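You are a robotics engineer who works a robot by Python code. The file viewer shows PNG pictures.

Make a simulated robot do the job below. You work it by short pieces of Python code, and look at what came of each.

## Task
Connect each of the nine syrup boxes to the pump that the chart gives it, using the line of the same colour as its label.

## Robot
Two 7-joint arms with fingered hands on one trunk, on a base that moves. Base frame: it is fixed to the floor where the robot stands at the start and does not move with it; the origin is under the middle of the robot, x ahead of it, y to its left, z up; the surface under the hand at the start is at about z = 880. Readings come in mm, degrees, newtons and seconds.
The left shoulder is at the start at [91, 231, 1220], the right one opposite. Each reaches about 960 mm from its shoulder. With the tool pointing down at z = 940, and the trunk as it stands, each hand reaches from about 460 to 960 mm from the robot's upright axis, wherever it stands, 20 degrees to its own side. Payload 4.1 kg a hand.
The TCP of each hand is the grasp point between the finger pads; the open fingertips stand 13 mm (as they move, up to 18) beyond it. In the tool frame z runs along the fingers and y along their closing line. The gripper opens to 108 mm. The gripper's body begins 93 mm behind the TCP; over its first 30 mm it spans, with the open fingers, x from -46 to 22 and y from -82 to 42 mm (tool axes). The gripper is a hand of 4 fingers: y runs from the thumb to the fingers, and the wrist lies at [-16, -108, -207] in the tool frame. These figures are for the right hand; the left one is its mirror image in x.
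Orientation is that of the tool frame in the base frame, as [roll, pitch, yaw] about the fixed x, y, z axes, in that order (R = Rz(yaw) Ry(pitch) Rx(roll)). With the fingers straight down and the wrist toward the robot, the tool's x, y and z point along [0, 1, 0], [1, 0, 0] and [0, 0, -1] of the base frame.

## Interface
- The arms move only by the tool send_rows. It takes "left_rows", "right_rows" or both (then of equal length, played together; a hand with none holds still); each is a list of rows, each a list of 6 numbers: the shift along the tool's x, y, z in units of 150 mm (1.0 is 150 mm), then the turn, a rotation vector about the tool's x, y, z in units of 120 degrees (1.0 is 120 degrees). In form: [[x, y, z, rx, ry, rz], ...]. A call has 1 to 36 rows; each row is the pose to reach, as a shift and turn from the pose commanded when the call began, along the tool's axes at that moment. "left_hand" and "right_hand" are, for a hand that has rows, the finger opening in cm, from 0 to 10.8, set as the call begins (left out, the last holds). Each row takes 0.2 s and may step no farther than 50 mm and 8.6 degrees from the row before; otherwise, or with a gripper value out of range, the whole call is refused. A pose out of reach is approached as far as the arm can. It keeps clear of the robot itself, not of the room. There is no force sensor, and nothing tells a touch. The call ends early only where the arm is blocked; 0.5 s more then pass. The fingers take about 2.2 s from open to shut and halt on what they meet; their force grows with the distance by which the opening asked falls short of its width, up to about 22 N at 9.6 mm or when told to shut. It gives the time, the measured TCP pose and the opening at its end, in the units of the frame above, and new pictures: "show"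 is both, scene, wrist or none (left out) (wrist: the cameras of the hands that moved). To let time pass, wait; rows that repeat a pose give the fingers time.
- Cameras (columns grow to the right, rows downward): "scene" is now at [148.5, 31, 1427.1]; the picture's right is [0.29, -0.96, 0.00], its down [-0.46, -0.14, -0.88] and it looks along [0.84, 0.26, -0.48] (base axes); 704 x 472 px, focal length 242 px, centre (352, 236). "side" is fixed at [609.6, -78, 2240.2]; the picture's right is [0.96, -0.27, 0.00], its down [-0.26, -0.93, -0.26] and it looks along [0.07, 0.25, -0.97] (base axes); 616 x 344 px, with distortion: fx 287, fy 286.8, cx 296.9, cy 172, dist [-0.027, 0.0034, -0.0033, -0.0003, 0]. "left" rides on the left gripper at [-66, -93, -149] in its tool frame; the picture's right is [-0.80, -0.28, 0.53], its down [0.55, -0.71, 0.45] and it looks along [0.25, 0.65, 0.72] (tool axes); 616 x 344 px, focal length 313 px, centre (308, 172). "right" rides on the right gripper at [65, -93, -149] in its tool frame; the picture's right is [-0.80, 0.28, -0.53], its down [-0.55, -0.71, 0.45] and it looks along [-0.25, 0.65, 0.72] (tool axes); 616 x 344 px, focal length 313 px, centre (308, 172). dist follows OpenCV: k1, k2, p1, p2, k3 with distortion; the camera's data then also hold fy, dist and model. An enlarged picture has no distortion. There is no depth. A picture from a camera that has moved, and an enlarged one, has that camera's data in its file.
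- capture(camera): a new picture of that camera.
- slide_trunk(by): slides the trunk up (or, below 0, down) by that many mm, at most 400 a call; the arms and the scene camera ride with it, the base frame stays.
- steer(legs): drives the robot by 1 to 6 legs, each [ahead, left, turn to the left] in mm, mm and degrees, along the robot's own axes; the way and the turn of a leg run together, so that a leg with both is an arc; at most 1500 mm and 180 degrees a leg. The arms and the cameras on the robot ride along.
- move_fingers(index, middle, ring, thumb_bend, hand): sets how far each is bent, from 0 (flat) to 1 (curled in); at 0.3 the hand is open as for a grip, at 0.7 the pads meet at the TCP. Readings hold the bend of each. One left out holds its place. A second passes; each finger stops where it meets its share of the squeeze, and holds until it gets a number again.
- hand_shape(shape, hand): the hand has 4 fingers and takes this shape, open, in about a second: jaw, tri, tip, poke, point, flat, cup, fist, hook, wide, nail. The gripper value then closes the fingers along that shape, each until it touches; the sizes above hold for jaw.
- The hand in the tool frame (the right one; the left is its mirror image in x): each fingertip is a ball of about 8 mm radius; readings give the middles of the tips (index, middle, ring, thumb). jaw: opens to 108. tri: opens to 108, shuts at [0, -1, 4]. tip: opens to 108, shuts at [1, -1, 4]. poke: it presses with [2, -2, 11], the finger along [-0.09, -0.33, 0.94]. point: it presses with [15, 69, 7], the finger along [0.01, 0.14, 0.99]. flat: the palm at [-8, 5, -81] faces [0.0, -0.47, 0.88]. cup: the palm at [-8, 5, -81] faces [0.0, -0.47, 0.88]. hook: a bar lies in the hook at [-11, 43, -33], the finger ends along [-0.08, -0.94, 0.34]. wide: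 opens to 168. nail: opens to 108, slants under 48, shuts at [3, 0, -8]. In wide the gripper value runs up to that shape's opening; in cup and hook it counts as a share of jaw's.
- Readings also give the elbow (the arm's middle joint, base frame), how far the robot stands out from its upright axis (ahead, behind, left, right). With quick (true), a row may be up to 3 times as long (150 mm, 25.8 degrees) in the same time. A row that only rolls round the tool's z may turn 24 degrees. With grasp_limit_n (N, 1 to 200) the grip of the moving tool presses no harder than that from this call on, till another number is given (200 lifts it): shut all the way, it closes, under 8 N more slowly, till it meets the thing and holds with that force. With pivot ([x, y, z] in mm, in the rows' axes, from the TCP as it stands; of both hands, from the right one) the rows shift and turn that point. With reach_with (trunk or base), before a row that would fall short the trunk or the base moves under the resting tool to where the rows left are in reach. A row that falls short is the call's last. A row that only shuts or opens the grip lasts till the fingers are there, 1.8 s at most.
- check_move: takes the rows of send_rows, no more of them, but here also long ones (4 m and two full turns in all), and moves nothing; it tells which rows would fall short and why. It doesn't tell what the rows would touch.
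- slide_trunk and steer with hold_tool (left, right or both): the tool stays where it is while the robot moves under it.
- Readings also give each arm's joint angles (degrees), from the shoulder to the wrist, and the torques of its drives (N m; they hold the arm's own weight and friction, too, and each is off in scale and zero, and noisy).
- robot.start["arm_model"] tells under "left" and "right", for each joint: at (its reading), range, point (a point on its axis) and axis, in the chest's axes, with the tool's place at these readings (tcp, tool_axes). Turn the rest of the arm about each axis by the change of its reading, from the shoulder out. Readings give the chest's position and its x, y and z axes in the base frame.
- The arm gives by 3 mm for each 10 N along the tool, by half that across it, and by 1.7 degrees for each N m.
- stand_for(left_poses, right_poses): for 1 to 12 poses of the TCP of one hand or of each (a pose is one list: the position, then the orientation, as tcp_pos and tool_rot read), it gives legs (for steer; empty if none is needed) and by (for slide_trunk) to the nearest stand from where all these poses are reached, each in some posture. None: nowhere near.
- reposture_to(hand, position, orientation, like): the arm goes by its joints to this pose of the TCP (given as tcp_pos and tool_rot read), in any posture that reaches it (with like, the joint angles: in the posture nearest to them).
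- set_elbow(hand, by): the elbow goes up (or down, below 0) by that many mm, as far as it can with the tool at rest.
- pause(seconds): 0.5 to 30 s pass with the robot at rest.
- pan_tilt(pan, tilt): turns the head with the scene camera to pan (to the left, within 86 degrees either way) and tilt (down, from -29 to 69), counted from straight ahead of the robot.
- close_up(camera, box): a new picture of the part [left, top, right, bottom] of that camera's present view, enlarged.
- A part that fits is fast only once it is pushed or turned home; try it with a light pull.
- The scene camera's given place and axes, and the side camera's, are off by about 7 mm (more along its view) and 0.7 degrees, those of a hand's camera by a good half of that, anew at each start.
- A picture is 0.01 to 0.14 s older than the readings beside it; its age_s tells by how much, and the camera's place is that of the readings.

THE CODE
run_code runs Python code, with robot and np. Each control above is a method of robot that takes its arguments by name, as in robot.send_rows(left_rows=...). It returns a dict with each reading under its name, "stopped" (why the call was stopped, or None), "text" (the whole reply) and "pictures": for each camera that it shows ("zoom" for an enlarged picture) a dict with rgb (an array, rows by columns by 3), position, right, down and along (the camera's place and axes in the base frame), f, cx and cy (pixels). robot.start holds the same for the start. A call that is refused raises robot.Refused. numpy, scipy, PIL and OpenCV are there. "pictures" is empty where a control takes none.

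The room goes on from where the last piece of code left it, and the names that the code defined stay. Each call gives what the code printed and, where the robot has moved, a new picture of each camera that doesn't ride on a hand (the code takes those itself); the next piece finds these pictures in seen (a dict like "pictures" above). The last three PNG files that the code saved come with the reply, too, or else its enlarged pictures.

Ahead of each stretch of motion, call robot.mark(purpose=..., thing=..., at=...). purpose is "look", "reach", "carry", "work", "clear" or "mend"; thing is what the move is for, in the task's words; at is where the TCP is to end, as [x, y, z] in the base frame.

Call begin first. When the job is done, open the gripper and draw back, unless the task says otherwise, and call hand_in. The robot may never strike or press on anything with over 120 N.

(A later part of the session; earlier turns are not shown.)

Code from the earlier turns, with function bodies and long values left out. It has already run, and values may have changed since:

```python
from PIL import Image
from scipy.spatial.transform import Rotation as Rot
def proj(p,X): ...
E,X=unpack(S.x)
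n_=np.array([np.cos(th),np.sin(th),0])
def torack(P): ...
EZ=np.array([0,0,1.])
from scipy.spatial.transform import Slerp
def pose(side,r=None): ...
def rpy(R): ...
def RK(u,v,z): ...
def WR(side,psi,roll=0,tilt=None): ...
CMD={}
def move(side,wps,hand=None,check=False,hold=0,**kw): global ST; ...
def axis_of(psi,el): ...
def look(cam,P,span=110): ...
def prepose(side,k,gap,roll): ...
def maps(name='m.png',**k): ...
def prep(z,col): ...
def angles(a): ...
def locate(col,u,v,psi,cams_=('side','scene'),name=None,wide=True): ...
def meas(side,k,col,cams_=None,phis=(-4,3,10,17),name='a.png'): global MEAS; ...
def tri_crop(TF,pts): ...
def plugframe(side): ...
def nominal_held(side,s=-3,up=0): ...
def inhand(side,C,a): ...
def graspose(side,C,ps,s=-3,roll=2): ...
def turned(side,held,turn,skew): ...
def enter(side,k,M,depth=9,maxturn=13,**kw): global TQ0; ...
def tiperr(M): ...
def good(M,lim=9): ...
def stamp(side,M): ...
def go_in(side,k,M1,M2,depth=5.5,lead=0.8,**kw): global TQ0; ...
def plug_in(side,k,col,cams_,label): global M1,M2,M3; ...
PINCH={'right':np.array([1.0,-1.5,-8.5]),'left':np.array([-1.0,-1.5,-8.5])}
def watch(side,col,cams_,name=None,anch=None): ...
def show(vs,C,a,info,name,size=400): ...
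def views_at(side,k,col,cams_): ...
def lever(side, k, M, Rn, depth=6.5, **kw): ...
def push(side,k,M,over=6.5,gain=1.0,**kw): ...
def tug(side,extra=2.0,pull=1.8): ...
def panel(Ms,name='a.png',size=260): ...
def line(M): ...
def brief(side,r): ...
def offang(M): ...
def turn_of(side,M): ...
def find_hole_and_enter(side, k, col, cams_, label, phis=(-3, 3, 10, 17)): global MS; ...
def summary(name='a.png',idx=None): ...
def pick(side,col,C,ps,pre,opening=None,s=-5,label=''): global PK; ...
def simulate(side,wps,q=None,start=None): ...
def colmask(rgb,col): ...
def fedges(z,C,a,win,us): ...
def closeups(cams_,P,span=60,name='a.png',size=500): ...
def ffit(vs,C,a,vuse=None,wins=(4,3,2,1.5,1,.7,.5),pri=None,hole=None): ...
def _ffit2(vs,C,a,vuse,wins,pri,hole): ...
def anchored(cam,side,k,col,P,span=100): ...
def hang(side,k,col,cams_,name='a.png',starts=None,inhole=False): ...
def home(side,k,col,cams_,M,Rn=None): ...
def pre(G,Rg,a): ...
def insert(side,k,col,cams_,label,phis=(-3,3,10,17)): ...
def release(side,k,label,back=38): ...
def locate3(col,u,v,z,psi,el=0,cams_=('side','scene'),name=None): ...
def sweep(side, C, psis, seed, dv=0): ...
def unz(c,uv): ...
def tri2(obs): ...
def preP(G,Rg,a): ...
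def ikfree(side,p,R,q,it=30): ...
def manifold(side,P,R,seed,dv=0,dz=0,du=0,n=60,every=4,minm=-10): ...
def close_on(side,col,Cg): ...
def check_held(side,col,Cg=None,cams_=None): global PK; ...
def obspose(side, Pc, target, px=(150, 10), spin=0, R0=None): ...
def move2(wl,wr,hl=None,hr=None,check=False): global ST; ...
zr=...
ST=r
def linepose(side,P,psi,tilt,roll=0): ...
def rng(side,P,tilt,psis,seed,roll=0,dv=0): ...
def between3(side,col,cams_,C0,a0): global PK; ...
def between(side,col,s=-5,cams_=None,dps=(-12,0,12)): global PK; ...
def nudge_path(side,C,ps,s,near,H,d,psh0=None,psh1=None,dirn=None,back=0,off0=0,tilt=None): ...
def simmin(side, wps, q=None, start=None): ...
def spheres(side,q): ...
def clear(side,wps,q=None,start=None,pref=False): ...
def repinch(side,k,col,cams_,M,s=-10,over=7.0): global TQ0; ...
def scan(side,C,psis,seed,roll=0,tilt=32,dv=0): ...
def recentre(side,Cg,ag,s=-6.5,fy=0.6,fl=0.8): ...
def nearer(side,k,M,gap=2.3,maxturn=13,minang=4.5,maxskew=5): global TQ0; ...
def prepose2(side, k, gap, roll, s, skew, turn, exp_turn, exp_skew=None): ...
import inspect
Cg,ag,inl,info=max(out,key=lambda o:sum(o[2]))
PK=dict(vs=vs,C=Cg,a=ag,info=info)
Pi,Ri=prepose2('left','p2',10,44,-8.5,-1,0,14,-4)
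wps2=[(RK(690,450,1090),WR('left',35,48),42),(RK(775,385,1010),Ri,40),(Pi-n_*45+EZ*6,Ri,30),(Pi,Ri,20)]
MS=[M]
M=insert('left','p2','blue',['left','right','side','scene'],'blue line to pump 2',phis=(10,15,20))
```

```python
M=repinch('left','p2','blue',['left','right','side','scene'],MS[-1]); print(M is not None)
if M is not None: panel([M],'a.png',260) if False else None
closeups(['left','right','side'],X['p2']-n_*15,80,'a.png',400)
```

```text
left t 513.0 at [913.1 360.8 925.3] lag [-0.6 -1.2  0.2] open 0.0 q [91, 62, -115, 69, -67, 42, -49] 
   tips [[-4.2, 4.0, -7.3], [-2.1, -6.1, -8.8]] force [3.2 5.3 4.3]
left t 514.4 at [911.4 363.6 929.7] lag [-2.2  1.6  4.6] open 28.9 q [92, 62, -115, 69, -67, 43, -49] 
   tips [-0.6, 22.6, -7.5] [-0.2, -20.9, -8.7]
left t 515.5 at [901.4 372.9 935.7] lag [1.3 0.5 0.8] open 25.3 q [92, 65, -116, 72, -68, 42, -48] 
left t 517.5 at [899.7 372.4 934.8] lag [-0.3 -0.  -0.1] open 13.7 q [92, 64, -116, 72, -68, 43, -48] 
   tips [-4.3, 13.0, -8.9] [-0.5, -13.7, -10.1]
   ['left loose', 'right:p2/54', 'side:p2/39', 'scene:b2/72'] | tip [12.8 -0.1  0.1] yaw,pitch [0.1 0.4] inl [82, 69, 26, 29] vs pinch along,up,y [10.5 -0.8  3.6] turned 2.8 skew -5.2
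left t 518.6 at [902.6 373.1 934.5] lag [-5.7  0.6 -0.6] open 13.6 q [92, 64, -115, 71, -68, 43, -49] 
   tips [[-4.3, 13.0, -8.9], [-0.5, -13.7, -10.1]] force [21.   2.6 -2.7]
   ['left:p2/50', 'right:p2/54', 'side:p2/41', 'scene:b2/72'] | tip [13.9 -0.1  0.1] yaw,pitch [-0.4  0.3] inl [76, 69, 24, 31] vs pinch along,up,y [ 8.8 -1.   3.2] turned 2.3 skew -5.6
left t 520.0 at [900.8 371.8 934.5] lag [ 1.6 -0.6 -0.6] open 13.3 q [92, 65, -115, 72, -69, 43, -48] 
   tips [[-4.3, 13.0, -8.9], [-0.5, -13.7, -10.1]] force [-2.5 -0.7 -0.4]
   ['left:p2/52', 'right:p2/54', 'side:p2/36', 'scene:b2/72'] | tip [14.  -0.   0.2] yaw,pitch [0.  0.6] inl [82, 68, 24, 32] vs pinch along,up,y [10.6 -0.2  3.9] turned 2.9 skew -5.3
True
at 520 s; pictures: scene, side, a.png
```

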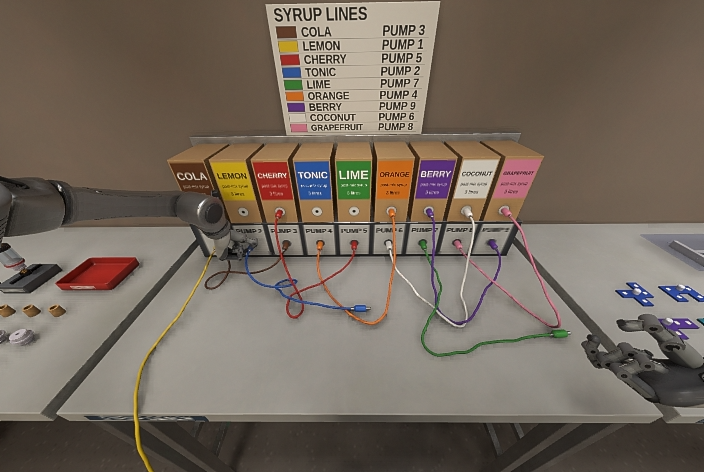

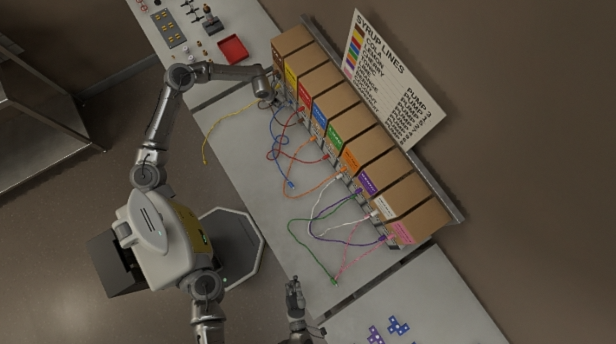

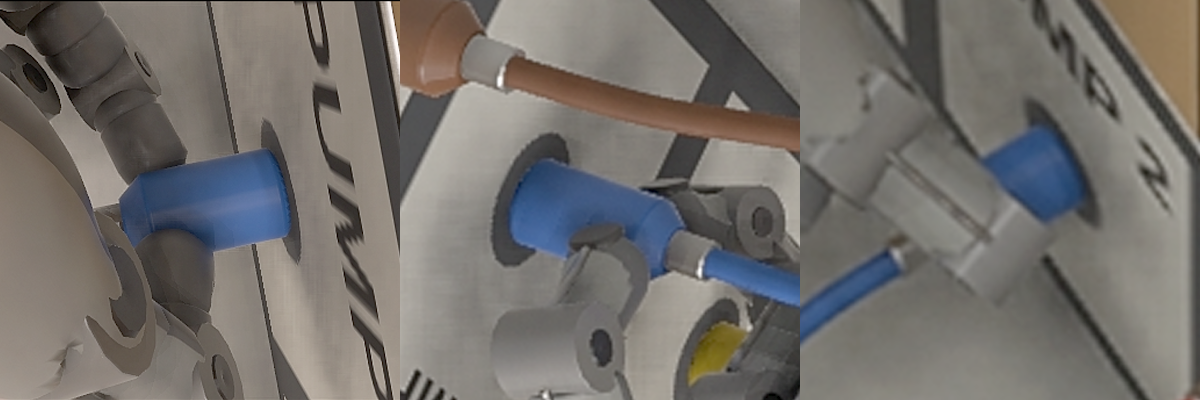

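```python
release('left','p2','blue line at pump 2')
maps()
C,ps=locate('blue',700,28,-90,cams_=('scene','side','right'),name='a.png')
C3,a3=locate3('blue',700,28,889,-90,-5)
```

```text
left t 521.6 at [898.7 372.4 935.5] lag [-0.6 -0.1  0.4] open 30.7 q [92, 65, -115, 73, -69, 43, -48] 
   tips [-1.5, 22.8, -8.1] [-0.1, -23.7, -9.3]
left t 522.5 at [880.6 394.  960.1] lag [-0.  -0.2  0.1] open 30.7 q [95, 70, -117, 76, -69, 44, -49] 
blue [700.5  28.  887.3] -88.1 inliers [131, 53, 8]
blue [699.   28.1 889.4] [-83.5  -6.7] inliers [72, 133]
at 523 s; pictures: scene, side, m.png, a.png
```

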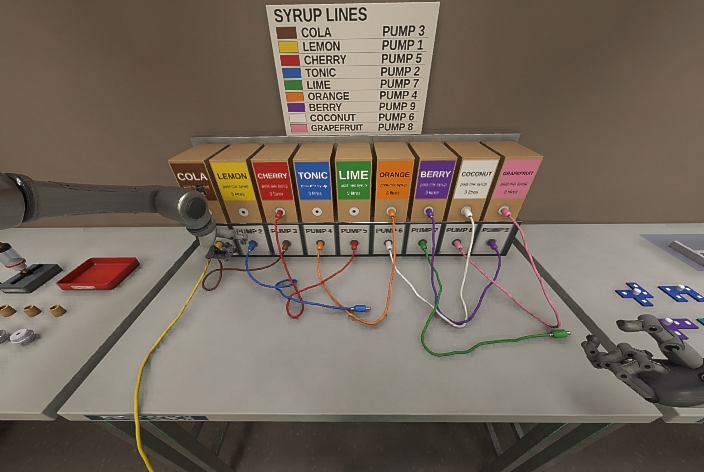

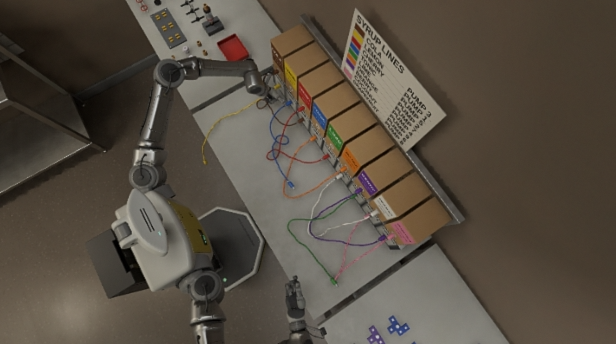

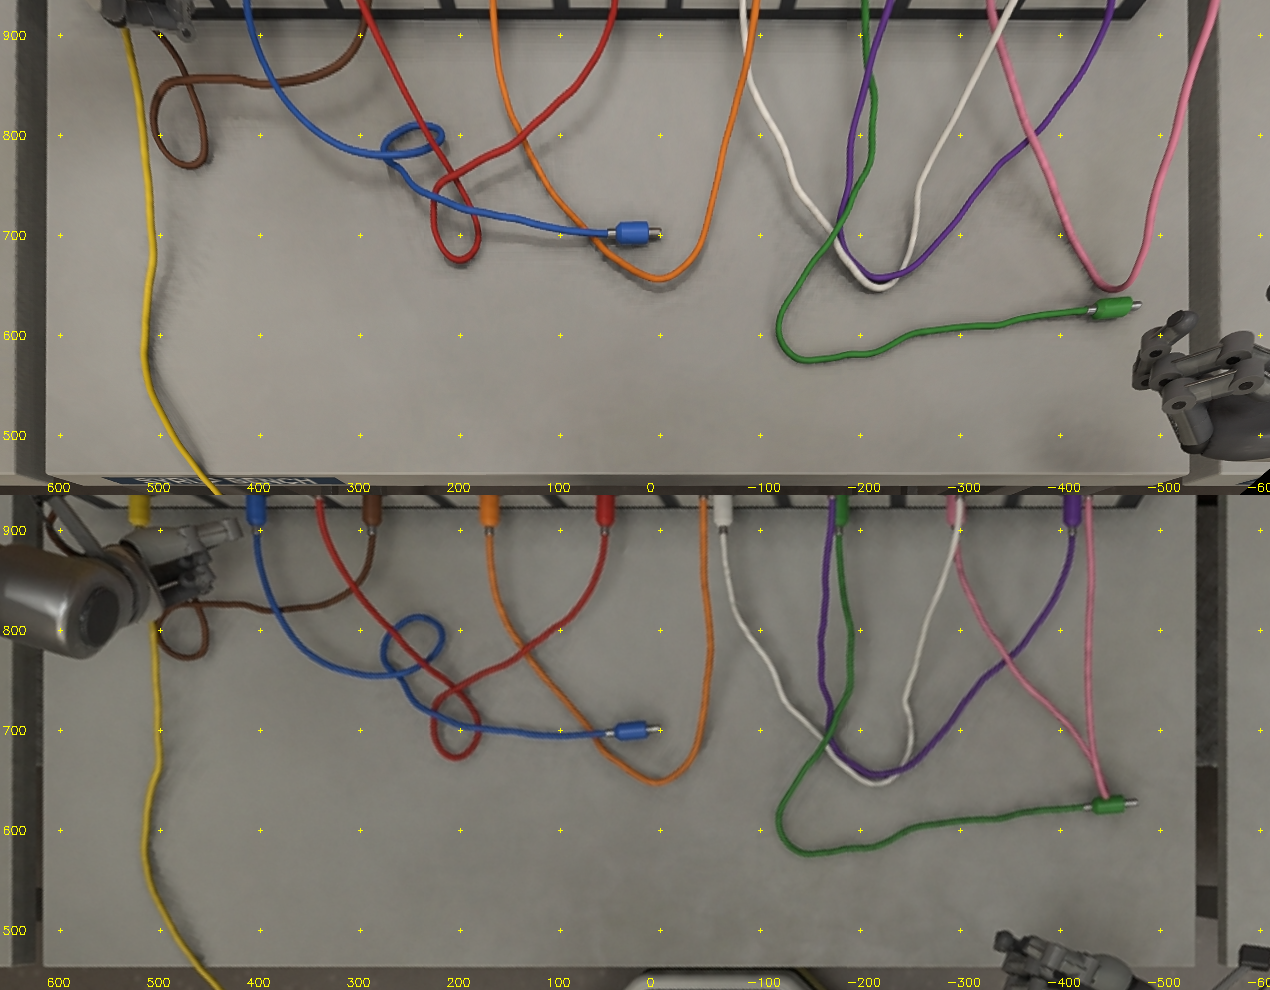

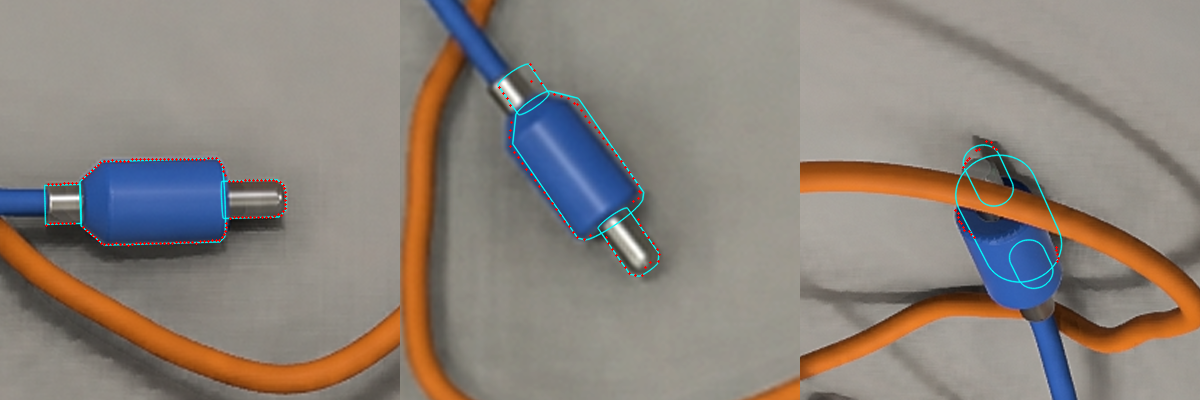

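```python
closeups(['side','scene','right'],RK(700,40,890),180,'a.png',450)
for cam in ('side','scene'):
    z=list(robot.capture(camera=cam)['pictures'].values())[0]; print(cam,proj(z,RK(385,420,700)))
closeups(['side'],RK(385,420,700),240,'b.png',600)
```

```text
side [206.115 162.235]
scene [166.045 489.15 ]
at 523 s; pictures: a.png, b.png
```

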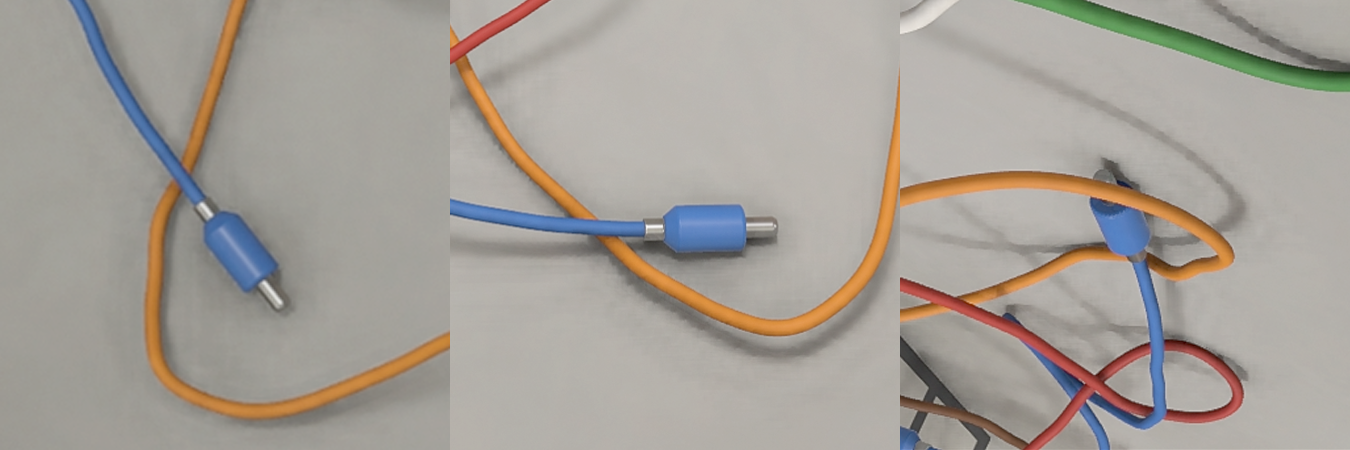

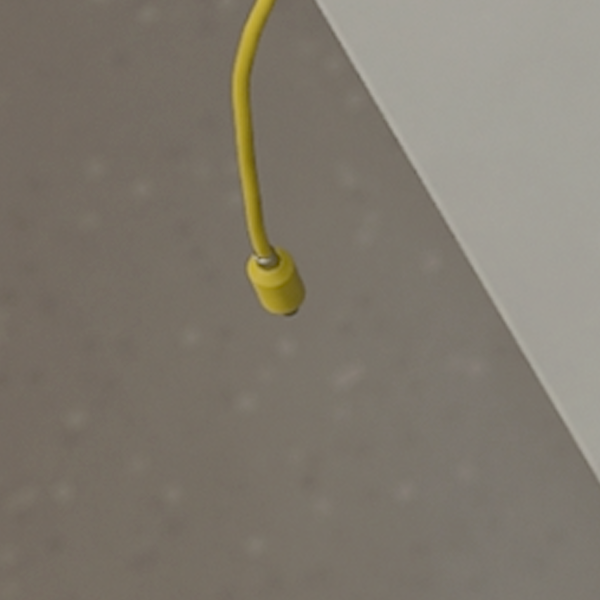

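```python
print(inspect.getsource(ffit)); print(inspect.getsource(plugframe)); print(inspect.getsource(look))
Cy=RK(385,420,700)
zs=look('side',Cy,90); vs=[prep(zs,'yellow')]; ray=(Cy-zs['position']); ray/=np.linalg.norm(ray); out=[]
for du in (-10,0,10):
  for dv in (-10,0,10):
    for ps_,el_ in ((-120,-70),(-150,-80),(-90,-75)):
        C0=RK(385+du,420+dv,700); out.append(ffit(vs,C0,axis_of(ps_,el_),pri=[(ray,Cy,20)],wins=(5,4,3,2,1.5,1,.7,.5)))
Cg,ag,inl,info=max(out,key=lambda o:sum(o[2])); print(torack(Cg).round(1),np.round(angles(ag),1),inl); show(vs,Cg,ag,info,'a.png')
zr=list(robot.capture(camera='right')['pictures'].values())[0]; print(proj(zr,Cg))
```

```text
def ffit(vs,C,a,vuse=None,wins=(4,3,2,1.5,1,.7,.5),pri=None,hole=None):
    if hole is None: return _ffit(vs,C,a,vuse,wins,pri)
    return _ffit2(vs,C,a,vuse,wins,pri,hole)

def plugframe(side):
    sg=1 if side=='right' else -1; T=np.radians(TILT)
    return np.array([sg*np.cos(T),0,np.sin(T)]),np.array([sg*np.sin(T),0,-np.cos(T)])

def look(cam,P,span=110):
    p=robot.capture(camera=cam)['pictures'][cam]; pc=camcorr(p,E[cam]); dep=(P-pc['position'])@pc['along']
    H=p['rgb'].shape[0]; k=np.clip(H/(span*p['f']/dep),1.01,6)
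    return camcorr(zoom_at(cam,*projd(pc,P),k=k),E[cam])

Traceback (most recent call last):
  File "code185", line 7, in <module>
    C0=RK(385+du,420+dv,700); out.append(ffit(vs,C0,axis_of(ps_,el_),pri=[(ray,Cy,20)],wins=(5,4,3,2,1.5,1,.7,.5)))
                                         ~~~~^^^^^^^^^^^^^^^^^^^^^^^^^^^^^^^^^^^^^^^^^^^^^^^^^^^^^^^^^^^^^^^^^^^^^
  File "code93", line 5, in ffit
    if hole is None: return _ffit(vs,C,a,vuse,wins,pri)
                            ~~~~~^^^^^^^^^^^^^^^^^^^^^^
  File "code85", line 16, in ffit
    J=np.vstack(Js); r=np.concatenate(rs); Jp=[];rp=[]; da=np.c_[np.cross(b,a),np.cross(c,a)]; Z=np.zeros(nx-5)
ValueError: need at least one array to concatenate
at 523 s; pictures: 2412_zoom.png
```

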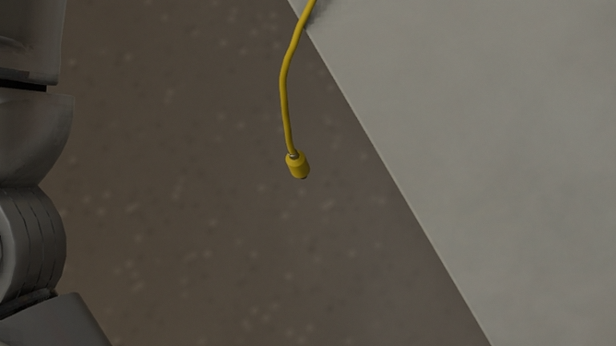

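```python
def rayof(z,px): d=z['right']*(px[0]-z['cx'])/z['f']+z['down']*(px[1]-z['cy'])/z['f']+z['along']; return d/np.linalg.norm(d)
ray=rayof(zs,(298,166)); out=[]
for zz in (670,700,730):
    C0=zs['position']+ray*(zz-zs['position'][2])/ray[2]; print(torack(C0).round(1))
    for ps_,el_ in ((-120,-70),(-150,-80),(-90,-75),(-60,-75),(180,-70)):
        try: out.append(ffit(vs,C0,axis_of(ps_,el_),pri=[(ray,C0,20)],wins=(4,3,2,1.5,1,.7,.5)))
        except Exception as e: pass
out.sort(key=lambda o:-sum(o[2]))
for o in out[:6]: print(torack(o[0]).round(1),np.round(angles(o[1]),1),o[2])
Cg,ag,inl,info=out[0]; show(vs,Cg,ag,info,'a.png'); print('ray',np.round(angles(ray),1))
zr=robot.capture(camera='right')['pictures']['right']; print(proj(zr,Cg))
```

```text
[376.5 444.1 670. ]
[380.  430.9 700. ]
[383.6 417.7 730. ]
[380.9 432.8 700.4] [-148.8  -79.5] [37]
[384.4 419.5 730.2] [-159.3  -79.8] [37]
[377.4 446.2 670.6] [-145.6  -77.8] [35]
[377.4 445.9 670.6] [-148.9  -78.7] [35]
[377.4 446.  670.6] [-144.6  -79.1] [35]
[377.5 445.9 670.7] [-151.3  -78.5] [35]
ray [105.1 -65.5]
[392.838 150.646]
at 523 s; pictures: a.png
```

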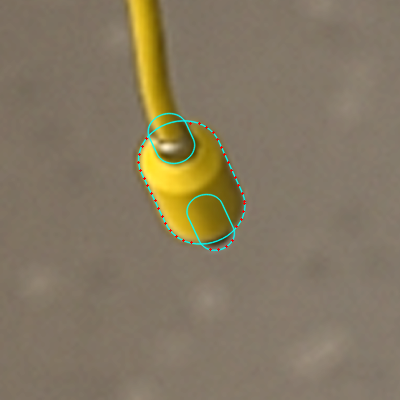

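```python
Cy,ay=Cg.copy(),ag.copy(); YS=vs[0]
def airR(side,a,az):
    A,U=plugframe(side); u=axis_of(az,0); u=u-a*(u@a); u/=np.linalg.norm(u)
    return np.c_[a,u,np.cross(u,a)]@np.c_[A,U,np.cross(U,A)].T
def airpose(side,C,a,az,s=-7):
    A,U=plugframe(side); R=airR(side,a,az); return C+a*s+R@(U*1.0-np.array([0,1.5,0]))-R@PINCH[side],R
Pb,Rb=prepose('left','b2',8,70) if False else (None,None)
Rb=WR('left',0,70); Pb=X['b2']-n_*45
for az in (120,135,150,165,180,200):
    G,R=airpose('left',Cy,ay,az); Gp=G-R[:,2]*90
    w=[(RK(760,450,1060),WR('left',10,50),45),(RK(480,500,1050),None,45),(Gp+EZ*60,R,45),(G,R,20)]
    Rm=Slerp([0,1],Rot.from_matrix([w[0][1],R]))(0.5).as_matrix(); w[1]=(w[1][0],Rm,45)
    print(az,'wrist',torack(G+R@np.array([16,-108,-207])).round(),'turn',round(np.degrees(Rot.from_matrix(R.T@Rb).magnitude())))
    clear('left',w,pref=True)
```

```text
120 wrist [412. 637. 805.] turn 110
margin 24 q [8, 80, -79, 83, -19, 75, -42] | rack clearance,row,part (42, 0, 7) | table (-5, 21, 3)
135 wrist [364. 634. 813.] turn 116
margin 20 q [2, 83, -79, 91, -6, 63, -45] | rack clearance,row,part (42, 0, 7) | table (43, 24, 3)
150 wrist [317. 619. 821.] turn 123
margin 16 q [-3, 87, -80, 101, 11, 52, -53] | rack clearance,row,part (42, 0, 7) | table (84, 27, 3)
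165 wrist [276. 592. 831.] turn 131
margin 12 q [-6, 89, -81, 112, 33, 43, -68] | rack clearance,row,part (42, 0, 7) | table (97, 0, 9)
180 wrist [242. 555. 839.] turn 139
margin 3 q [-8, 90, -80, 123, 62, 39, -89] | rack clearance,row,part (42, 0, 7) | table (97, 0, 9)
200 wrist [215. 493. 850.] turn 152
margin 0 q [-3, 88, -85, 133, 99, 48, -115] | rack clearance,row,part (42, 0, 7) | table (92, 21, 9)
at 523 s; pictures: none, as the robot has not moved
```

```python
G,R=airpose('left',Cy,ay,148); Gp=G-R[:,2]*70; R0=CMD['left'][1]
sl=Slerp([0,1],Rot.from_matrix([R0,R]))
w=[(RK(780,400,1035),R0,35),(RK(450,510,1030),sl(0.5).as_matrix(),48),(G-R[:,2]*130+EZ*50,sl(0.92).as_matrix(),45),(Gp,R,30)]
clear('left',w,pref=True); clear('left',w); r=move('left',w,check=True); print(torack(Gp).round())
if 'every row' in r['text']:
    robot.mark(purpose='reach',thing='yellow line, hanging end',at=G.round().tolist())
    move('left',w)
    z=robot.capture(camera='left')['pictures']['left']; Image.fromarray(z['rgb']).resize((1232,688)).save('a.png'); print(proj(z,Cy))
```

```text
margin 17 q [-3, 95, -86, 103, 12, 60, -59] | rack clearance,row,part (36, 0, 7) | table (95, 0, 9)
margin -50 q [136, 148, -197, 87, -32, 71, -26] | rack clearance,row,part (36, 0, 7) | table (95, 0, 9)
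24 every row is in reach
left fingertips at the last pose, as now bent (base frame): [[182.0, 525.0, 753.0], [162.0, 564.0, 781.0], [168.0, 570.0, 800.0], [193.0, 569.0, 746.0]]
[343. 465. 744.]
left t 528.3 at [342.2 466.7 745.7] lag [-0.9  1.7  1.3] open 30.5 q [27, 94, -123, 105, 21, 62, -69] 
[365.189 259.184]
at 528 s; pictures: scene, side, a.png
```

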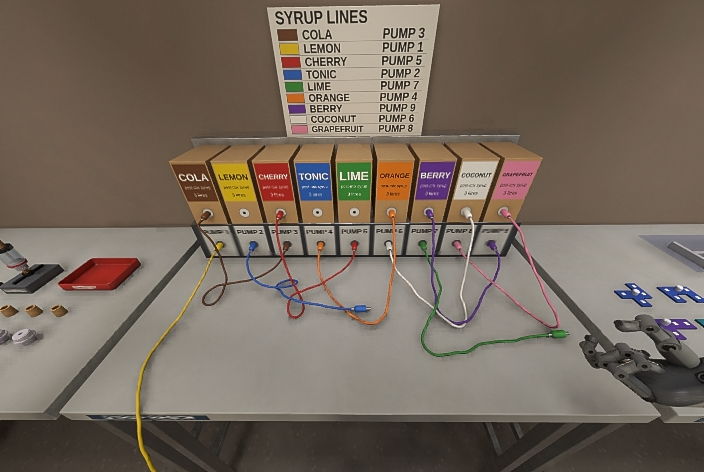

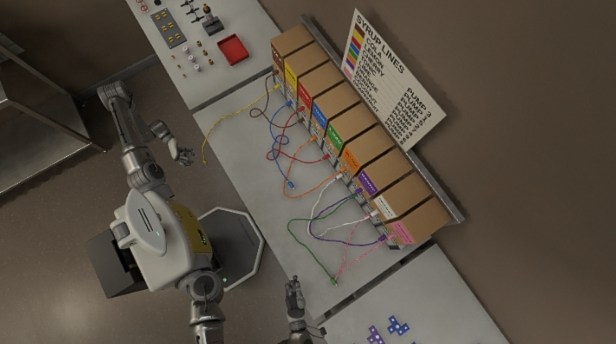

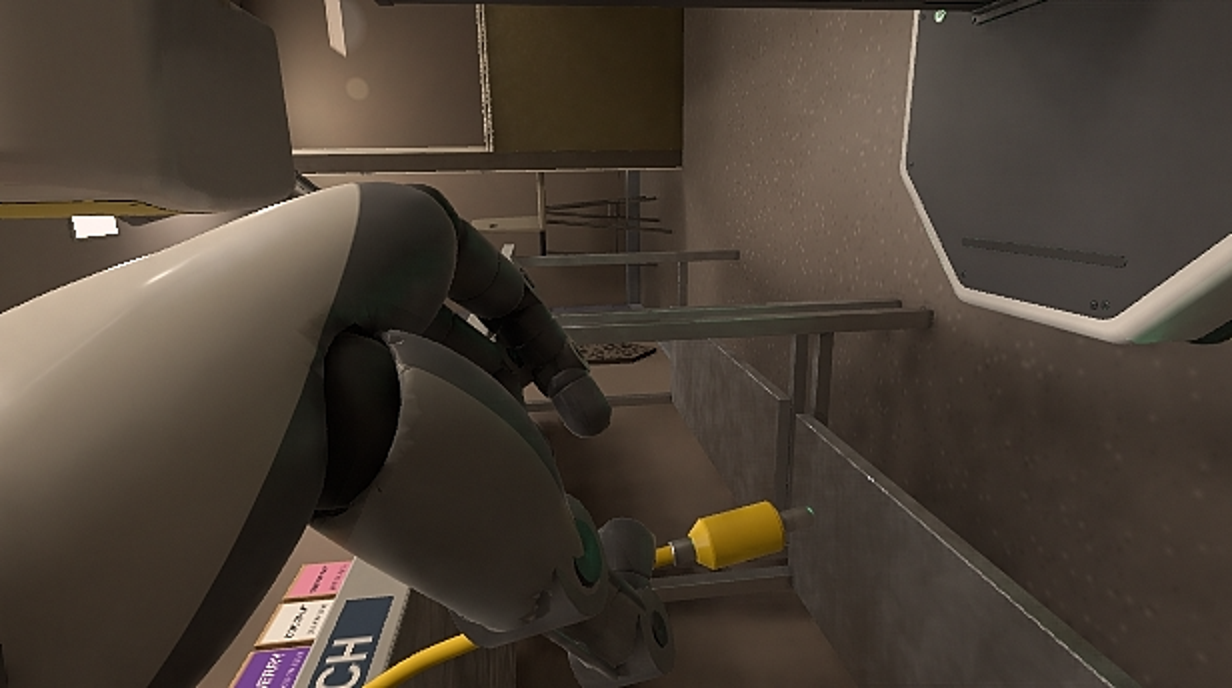

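```python
def fit_air(col,cams_,C0,a0,extra=[],rng=6):
    global PK
    vs=[prep(look(c,C0,90),col) for c in cams_]+extra; out=[]; b=np.cross(a0,[1,0,0.]); b/=np.linalg.norm(b); c=np.cross(a0,b)
    for ds in(-rng,0,rng):
        for d1 in(-rng/2,rng/2):
            for d2 in(-rng/2,rng/2):
                try: out.append(ffit(vs,C0+a0*ds+b*d1+c*d2,a0,wins=(5,4,3,2,1.5,1,.7,.5)))
                except Exception: pass
    C,a,inl,info=max(out,key=lambda o:sum(o[2])); PK=dict(vs=vs,C=C,a=a,info=info); print(torack(C).round(1),np.round(angles(a),1),inl); return C,a,inl
Cy2,ay2,inl=fit_air('yellow',['left','side'],Cy,ay); panel([PK],'b.png',400); print(inhand('left',Cy2,ay2))
```

```text
[381.5 435.7 698.9] [-150.4  -80.5] [135, 28]
vs pinch along,up,y [ 46.6 -61.   -1.1] turned -0.0 skew -1.2
at 528 s; pictures: b.png
```

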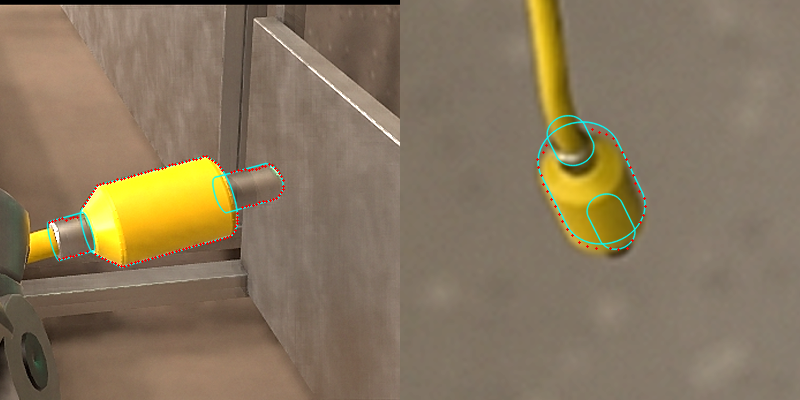

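```python
G,R=airpose('left',Cy2,ay2,148); A_,U_=plugframe('left'); G=G+R@U_*0.4
p,_=pose('left'); lag=p-CMD['left'][0]; G=G-lag*0.5
move('left',[(G-R[:,2]*15,R,25),(G,R,10)])
Cy3,ay3,inl=fit_air('yellow',['left'],Cy2,ay2,extra=[PK['vs'][1]],rng=3); print(inhand('left',Cy3,ay3)); panel([PK],'b.png',400)
```

```text
left t 529.7 at [388.4 430.9 702. ] lag [ 0.6 -0.8  0.9] open 30.5 q [27, 87, -119, 104, 26, 55, -69] 
[381.3 434.1 698.2] [-150.7  -80.4] [112, 36]
vs pinch along,up,y [ 8.2 -0.4  1.9] turned 0.1 skew 0.0
at 530 s; pictures: scene, side, b.png
```

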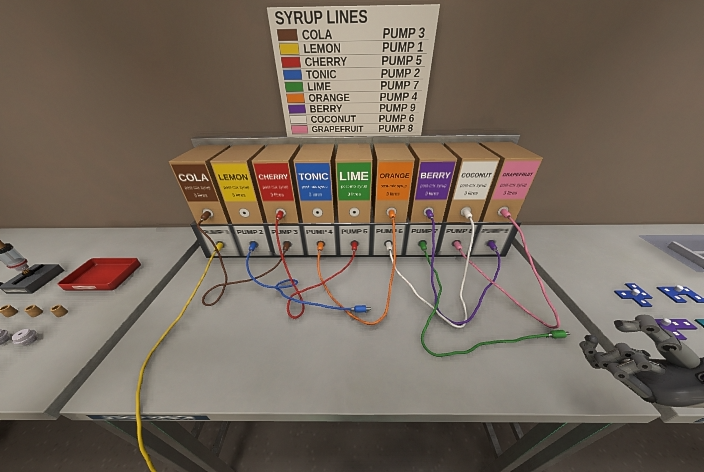

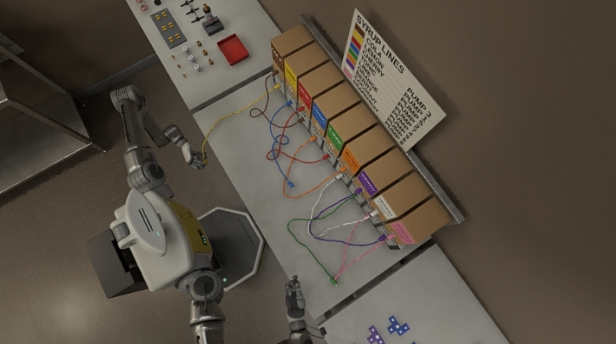

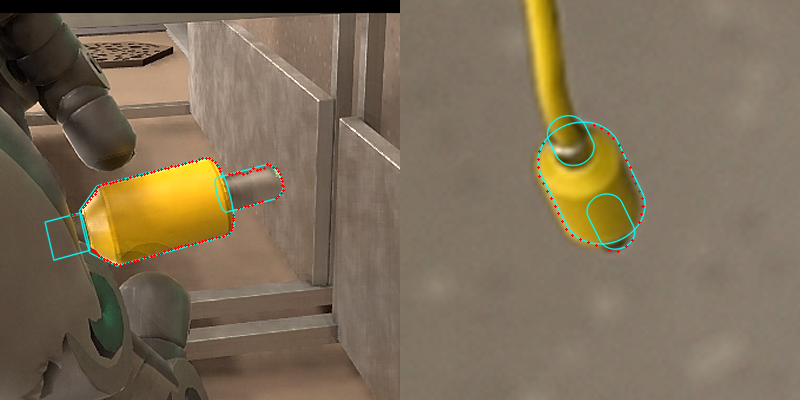

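```python
G2=G+R@(U_*1.0+A_*1.0)
r=move('left',[(G2,R,10)],hand=0.0,hold=5)
def held_air(side,col,cams_):
    global PK
    p,R=pose(side); c,a_=nominal_held(side,-7,-1); c=c+np.array([0,2.,0]); vs=[prep(look(cm,p+R@c,90),col) for cm in cams_]; out=[]
    for tn in (-12,0,12):
      for sk in (-8,0,8):
        c2,a2=turned(side,(c,a_),tn,sk); C0=p+R@c2
        try: out.append(ffit(vs,C0,R@a2,pri=[(R[:,1],C0,0.5)],wins=(4,3,2,1.5,1,.7,.5)))
        except Exception: pass
    Cg,ag,inl,info=max(out,key=lambda o:sum(o[2])); PK=dict(vs=vs,C=Cg,a=ag,info=info); print(inl,inhand(side,Cg,ag)); return Cg,ag
Cg,ag=held_air('left','yellow',['left']); panel([PK],'b.png',400)
```

```text
left t 531.4 at [387.7 431.8 699.6] lag [ 1.  -0.3 -0.6] open 12.6 q [27, 87, -119, 104, 26, 55, -69] 
[96] vs pinch along,up,y [ 6.7 -4.9  2.9] turned 4.2 skew -2.6
at 531 s; pictures: scene, side, b.png
```

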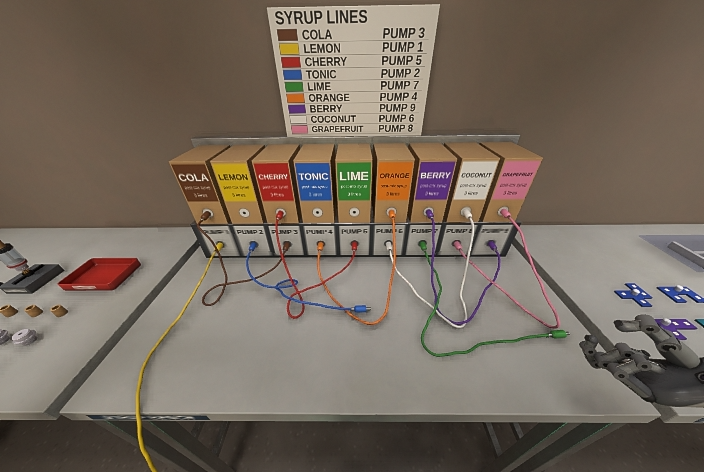

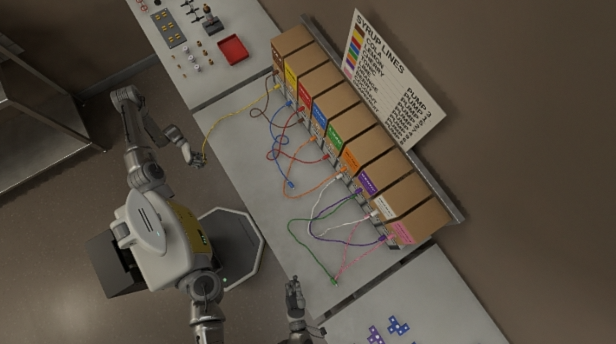

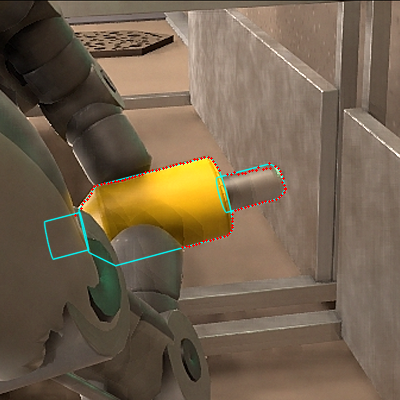

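```python
C4,a4,inl=fit_air('yellow',['left','side'],Cg,ag,rng=3); print(inhand('left',C4,a4)); panel([PK],'b.png',400)
p,R_=pose('left'); print('moved in hand axes A,U,y',np.round([(R_.T@(C4-Cy3))@x for x in (A_,U_,np.array([0,1.,0]))],1))
print({k:v for k,v in ST.items() if 'left' in k and ('tip' in k or 'bend' in k or 'open' in k)}); print(PINCH)
```

```text
[382.1 436.5 698.3] [-161.3  -80.1] [87, 25]
vs pinch along,up,y [ 5.4 -0.6  0.3] turned 1.8 skew -0.7
moved in hand axes A,U,y [-0.4  0.6 -2.5]
{'left_opening': 12.6, 'left_bend': [0.73, 0.97, 0.99, 0.3], 'left_fingertips': [[-3.2, 12.4, -10.4], [8.1, -4.3, -57.7], [26.4, -8.0, -66.2], [-1.3, -13.8, -9.7]]}
{'right': array([ 1. , -1.5, -8.5]), 'left': array([-1. , -1.5, -8.5])}
at 531 s; pictures: b.png
```

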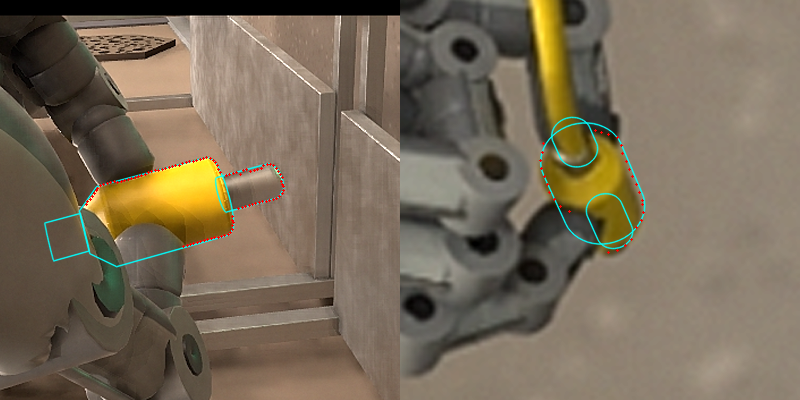

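```python
Pi,Ri=prepose2('left','b2',11,66,-6,-2,2,12,-5)
R0=CMD['left'][1]; sl=Slerp([0,1],Rot.from_matrix([R0,Ri]))
w=[(RK(378,440,870),sl(0.15).as_matrix(),35),(RK(430,410,1090),sl(0.65).as_matrix(),40),(RK(620,375,1170),Ri,42),(Pi-n_*50+EZ*40,Ri,38),(Pi,Ri,18)]
clear('left',w,pref=True); clear('left',w); r=move('left',w,check=True); print(torack(Pi).round())
```

```text
margin 4 q [65, 73, -63, 73, -69, 61, -56] | rack clearance,row,part (27, 28, 7) | table (68, 1, 3)
margin 5 q [58, 69, -47, 72, -79, 68, -54] | rack clearance,row,part (27, 28, 7) | table (68, 1, 3)
29 every row is in reach
left fingertips at the last pose, as now bent (base frame): [[732.0, 618.0, 1045.0], [692.0, 634.0, 1076.0], [674.0, 624.0, 1079.0], [735.0, 607.0, 1068.0]]
[ 882.  367. 1052.]
at 531 s; pictures: scene, side
```

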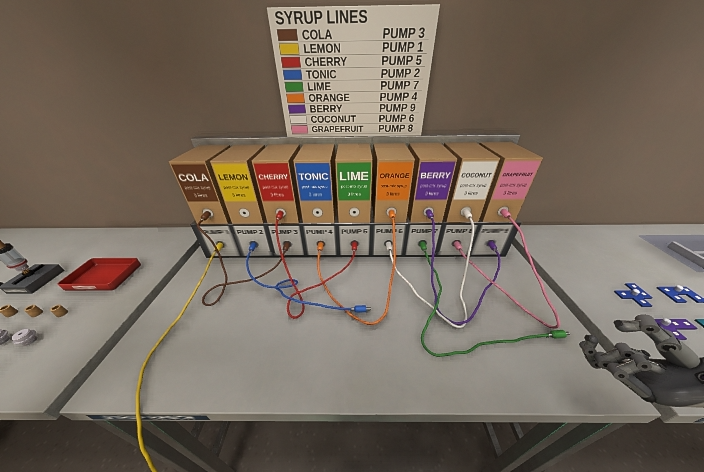

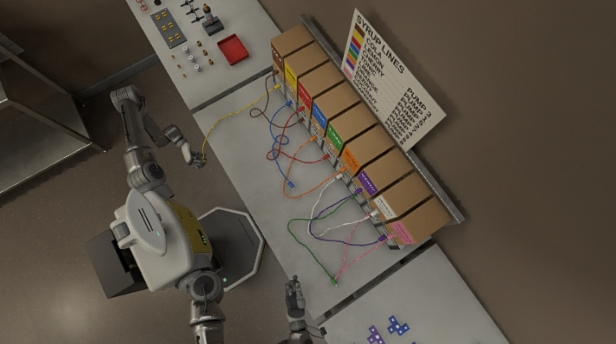

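```python
w=[(RK(382,445,880),sl(0.15).as_matrix(),35),(RK(500,425,1090),sl(0.65).as_matrix(),40),(RK(670,380,1160),Ri,42),(Pi-n_*50+EZ*40,Ri,38),(Pi,Ri,18)]
clear('left',w,pref=True); r=move('left',w,check=True)
if 'every row' in r['text']:
    robot.mark(purpose='carry',thing='yellow line to the lemon box',at=Pi.round().tolist())
    move('left',w)
    M=stamp('left',meas('left','b2','yellow',['left','right','side','scene'],phis=(-10,-3,3,10,17,24,31))); MS=[M]; summary()
    maps()
```

```text
margin 12 q [62, 72, -57, 72, -73, 63, -55] | rack clearance,row,part (27, 27, 7) | table (67, 1, 3)
28 every row is in reach
left fingertips at the last pose, as now bent (base frame): [[732.0, 618.0, 1045.0], [692.0, 634.0, 1076.0], [674.0, 624.0, 1079.0], [735.0, 607.0, 1068.0]]
left t 537.5 at [ 883.5  366.4 1052.5] lag [ 1.5 -0.3  0.6] open 10.7 q [63, 73, -58, 74, -72, 63, -54] 
   ['left:b2/72', 'right:b2/47', 'side loose', 'scene loose'] | tip [-9.4 -5.8 -3.4] yaw,pitch [3.7 3.8] inl [96, 82, 62, 54] vs pinch along,up,y [ 5.8 -3.1  3.6] turned 7.1 skew -4.0
at 538 s; pictures: scene, side, a.png, m.png
```

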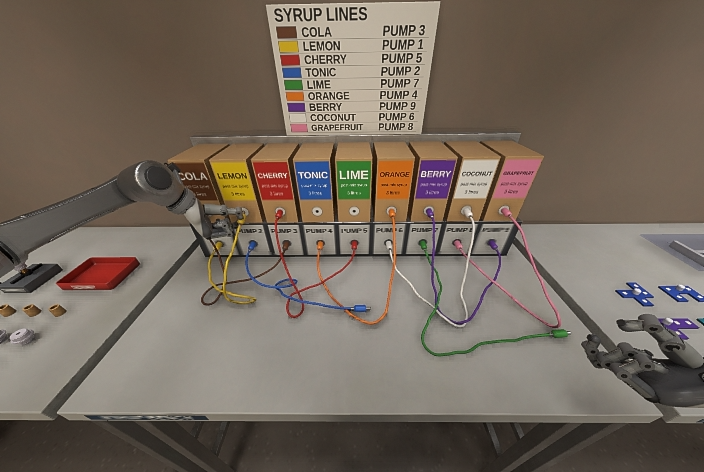

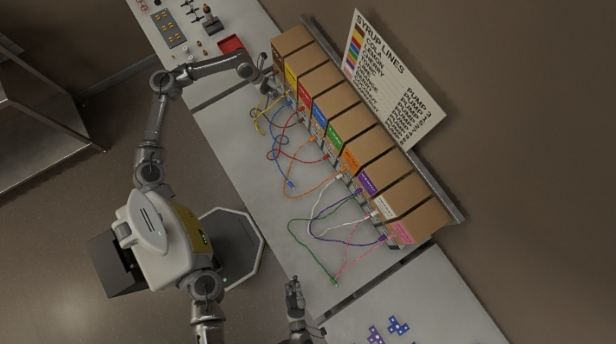

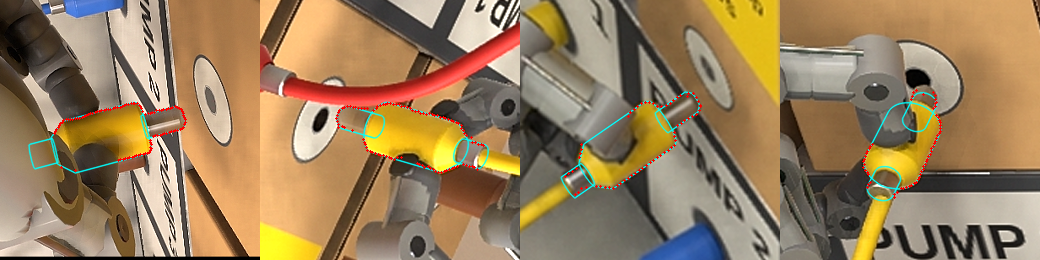

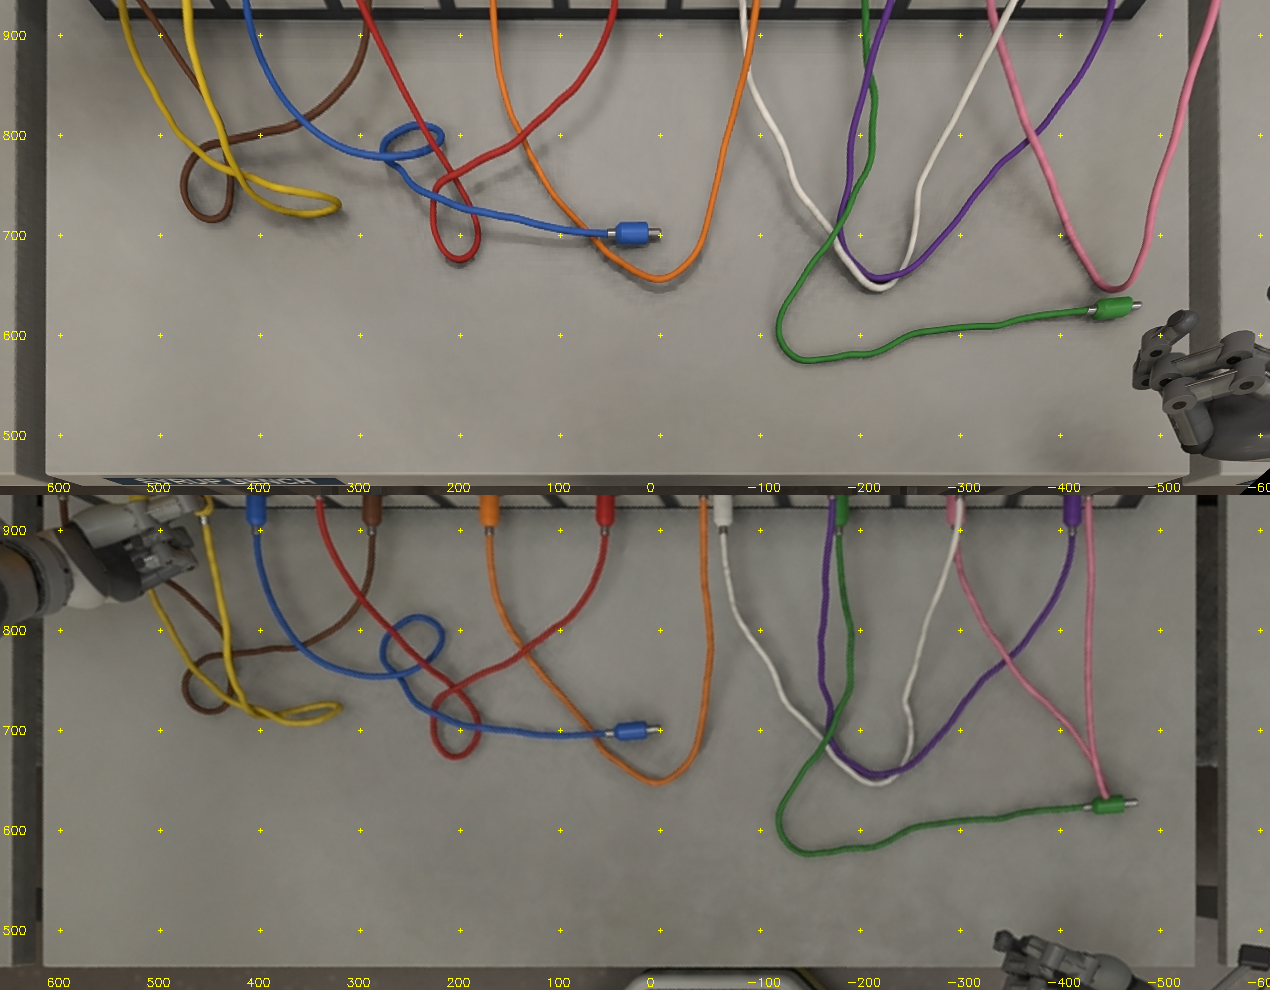

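```python
M=insert('left','b2','yellow',['left','right','side','scene'],'yellow line to the lemon box',phis=(2,7,12))
```

```text
left t 538.8 at [ 888.5  373.2 1047.6] lag [1.3 0.8 1.5] open 10.8 q [63, 72, -58, 72, -72, 63, -56] 
   tips [[-3.4, 12.7, -7.2], [-1.3, -13.8, -9.7]] force [-0.2  0.   0.2]
   ['left:b2/72', 'right:b2/46', 'side:b2/33', 'scene loose'] | tip [-8.  -5.8  5.8] yaw,pitch [ 1.1 20.2] inl [99, 95, 56, 81] vs pinch along,up,y [ 8.9 -1.4  3. ] turned 11.7 skew -19.9
   ['left:b2/72', 'right:b2/53', 'side loose', 'scene:b2/42'] | tip [ -4.2  -0.6 -10.6] yaw,pitch [2.9 2.7] inl [103, 72, 55, 64] vs pinch along,up,y [ 6.2 -5.   4.7] turned 5.8 skew -3.3
NOT YET
at 539 s; pictures: scene, side, a.png
```

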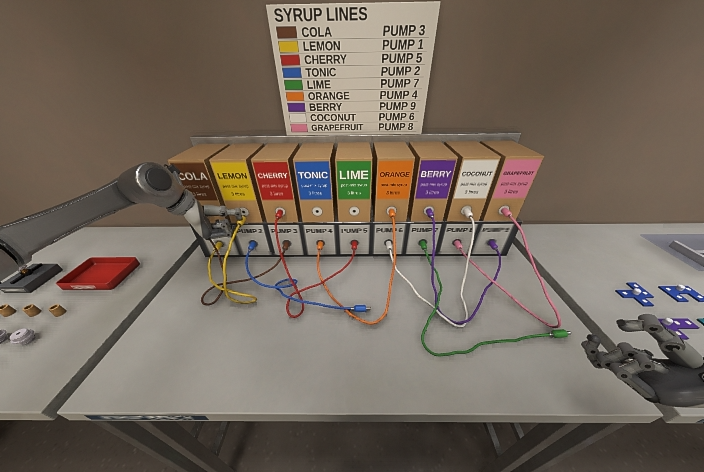

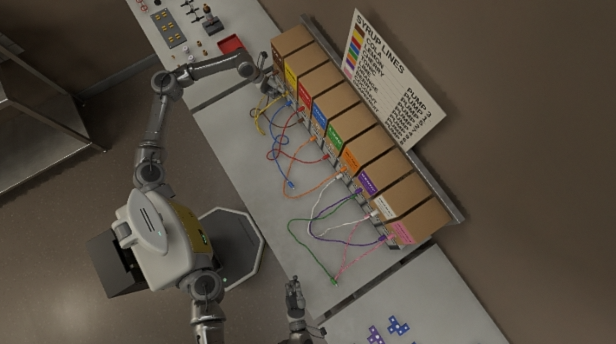

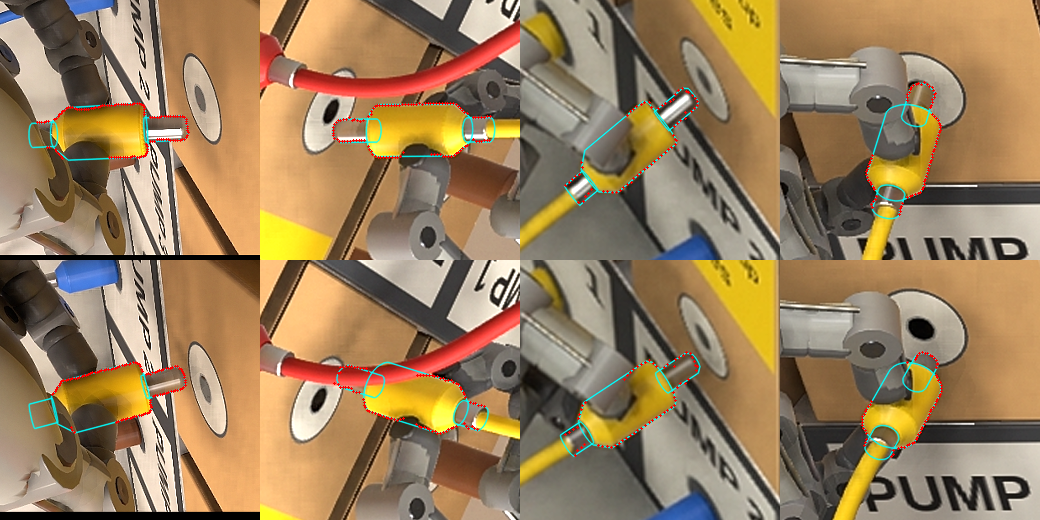

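```python
import time
for i in range(4):
    M=stamp('left',meas('left','b2','yellow',['left','right','side','scene'],phis=(2,7,12))); line(M); time.sleep(0.7)
MS=[M]; summary()
```

```text
['left:b2/72', 'right:b2/53', 'side:b2/32', 'scene:b2/42'] | tip [ -4.1  -0.9 -10.9] yaw,pitch [2.5 2.2] inl [103, 74, 58, 66] vs pinch along,up,y [ 6.2 -5.1  4.7] turned 5.2 skew -3.1
   ['left:b2/72', 'right:b2/53', 'side:b2/33', 'scene:b2/42'] | tip [ -4.1  -0.9 -10.9] yaw,pitch [2.5 2.2] inl [107, 72, 57, 65] vs pinch along,up,y [ 6.2 -5.1  4.7] turned 5.2 skew -3.0
   ['left:b2/72', 'right:b2/53', 'side:b2/32', 'scene:b2/42'] | tip [ -4.1  -0.9 -10.9] yaw,pitch [2.5 2.2] inl [104, 73, 57, 65] vs pinch along,up,y [ 6.2 -5.1  4.7] turned 5.2 skew -3.0
   ['left:b2/72', 'right:b2/53', 'side:b2/35', 'scene:b2/42'] | tip [ -4.1  -0.9 -10.9] yaw,pitch [2.5 2.2] inl [107, 73, 57, 65] vs pinch along,up,y [ 6.1 -5.1  4.7] turned 5.2 skew -3.0
   ['left:b2/72', 'right:b2/53', 'side:b2/35', 'scene:b2/42'] | tip [ -4.1  -0.9 -10.9] yaw,pitch [2.5 2.2] inl [107, 73, 57, 65] vs pinch along,up,y [ 6.1 -5.1  4.7] turned 5.2 skew -3.0
at 539 s; pictures: a.png
```

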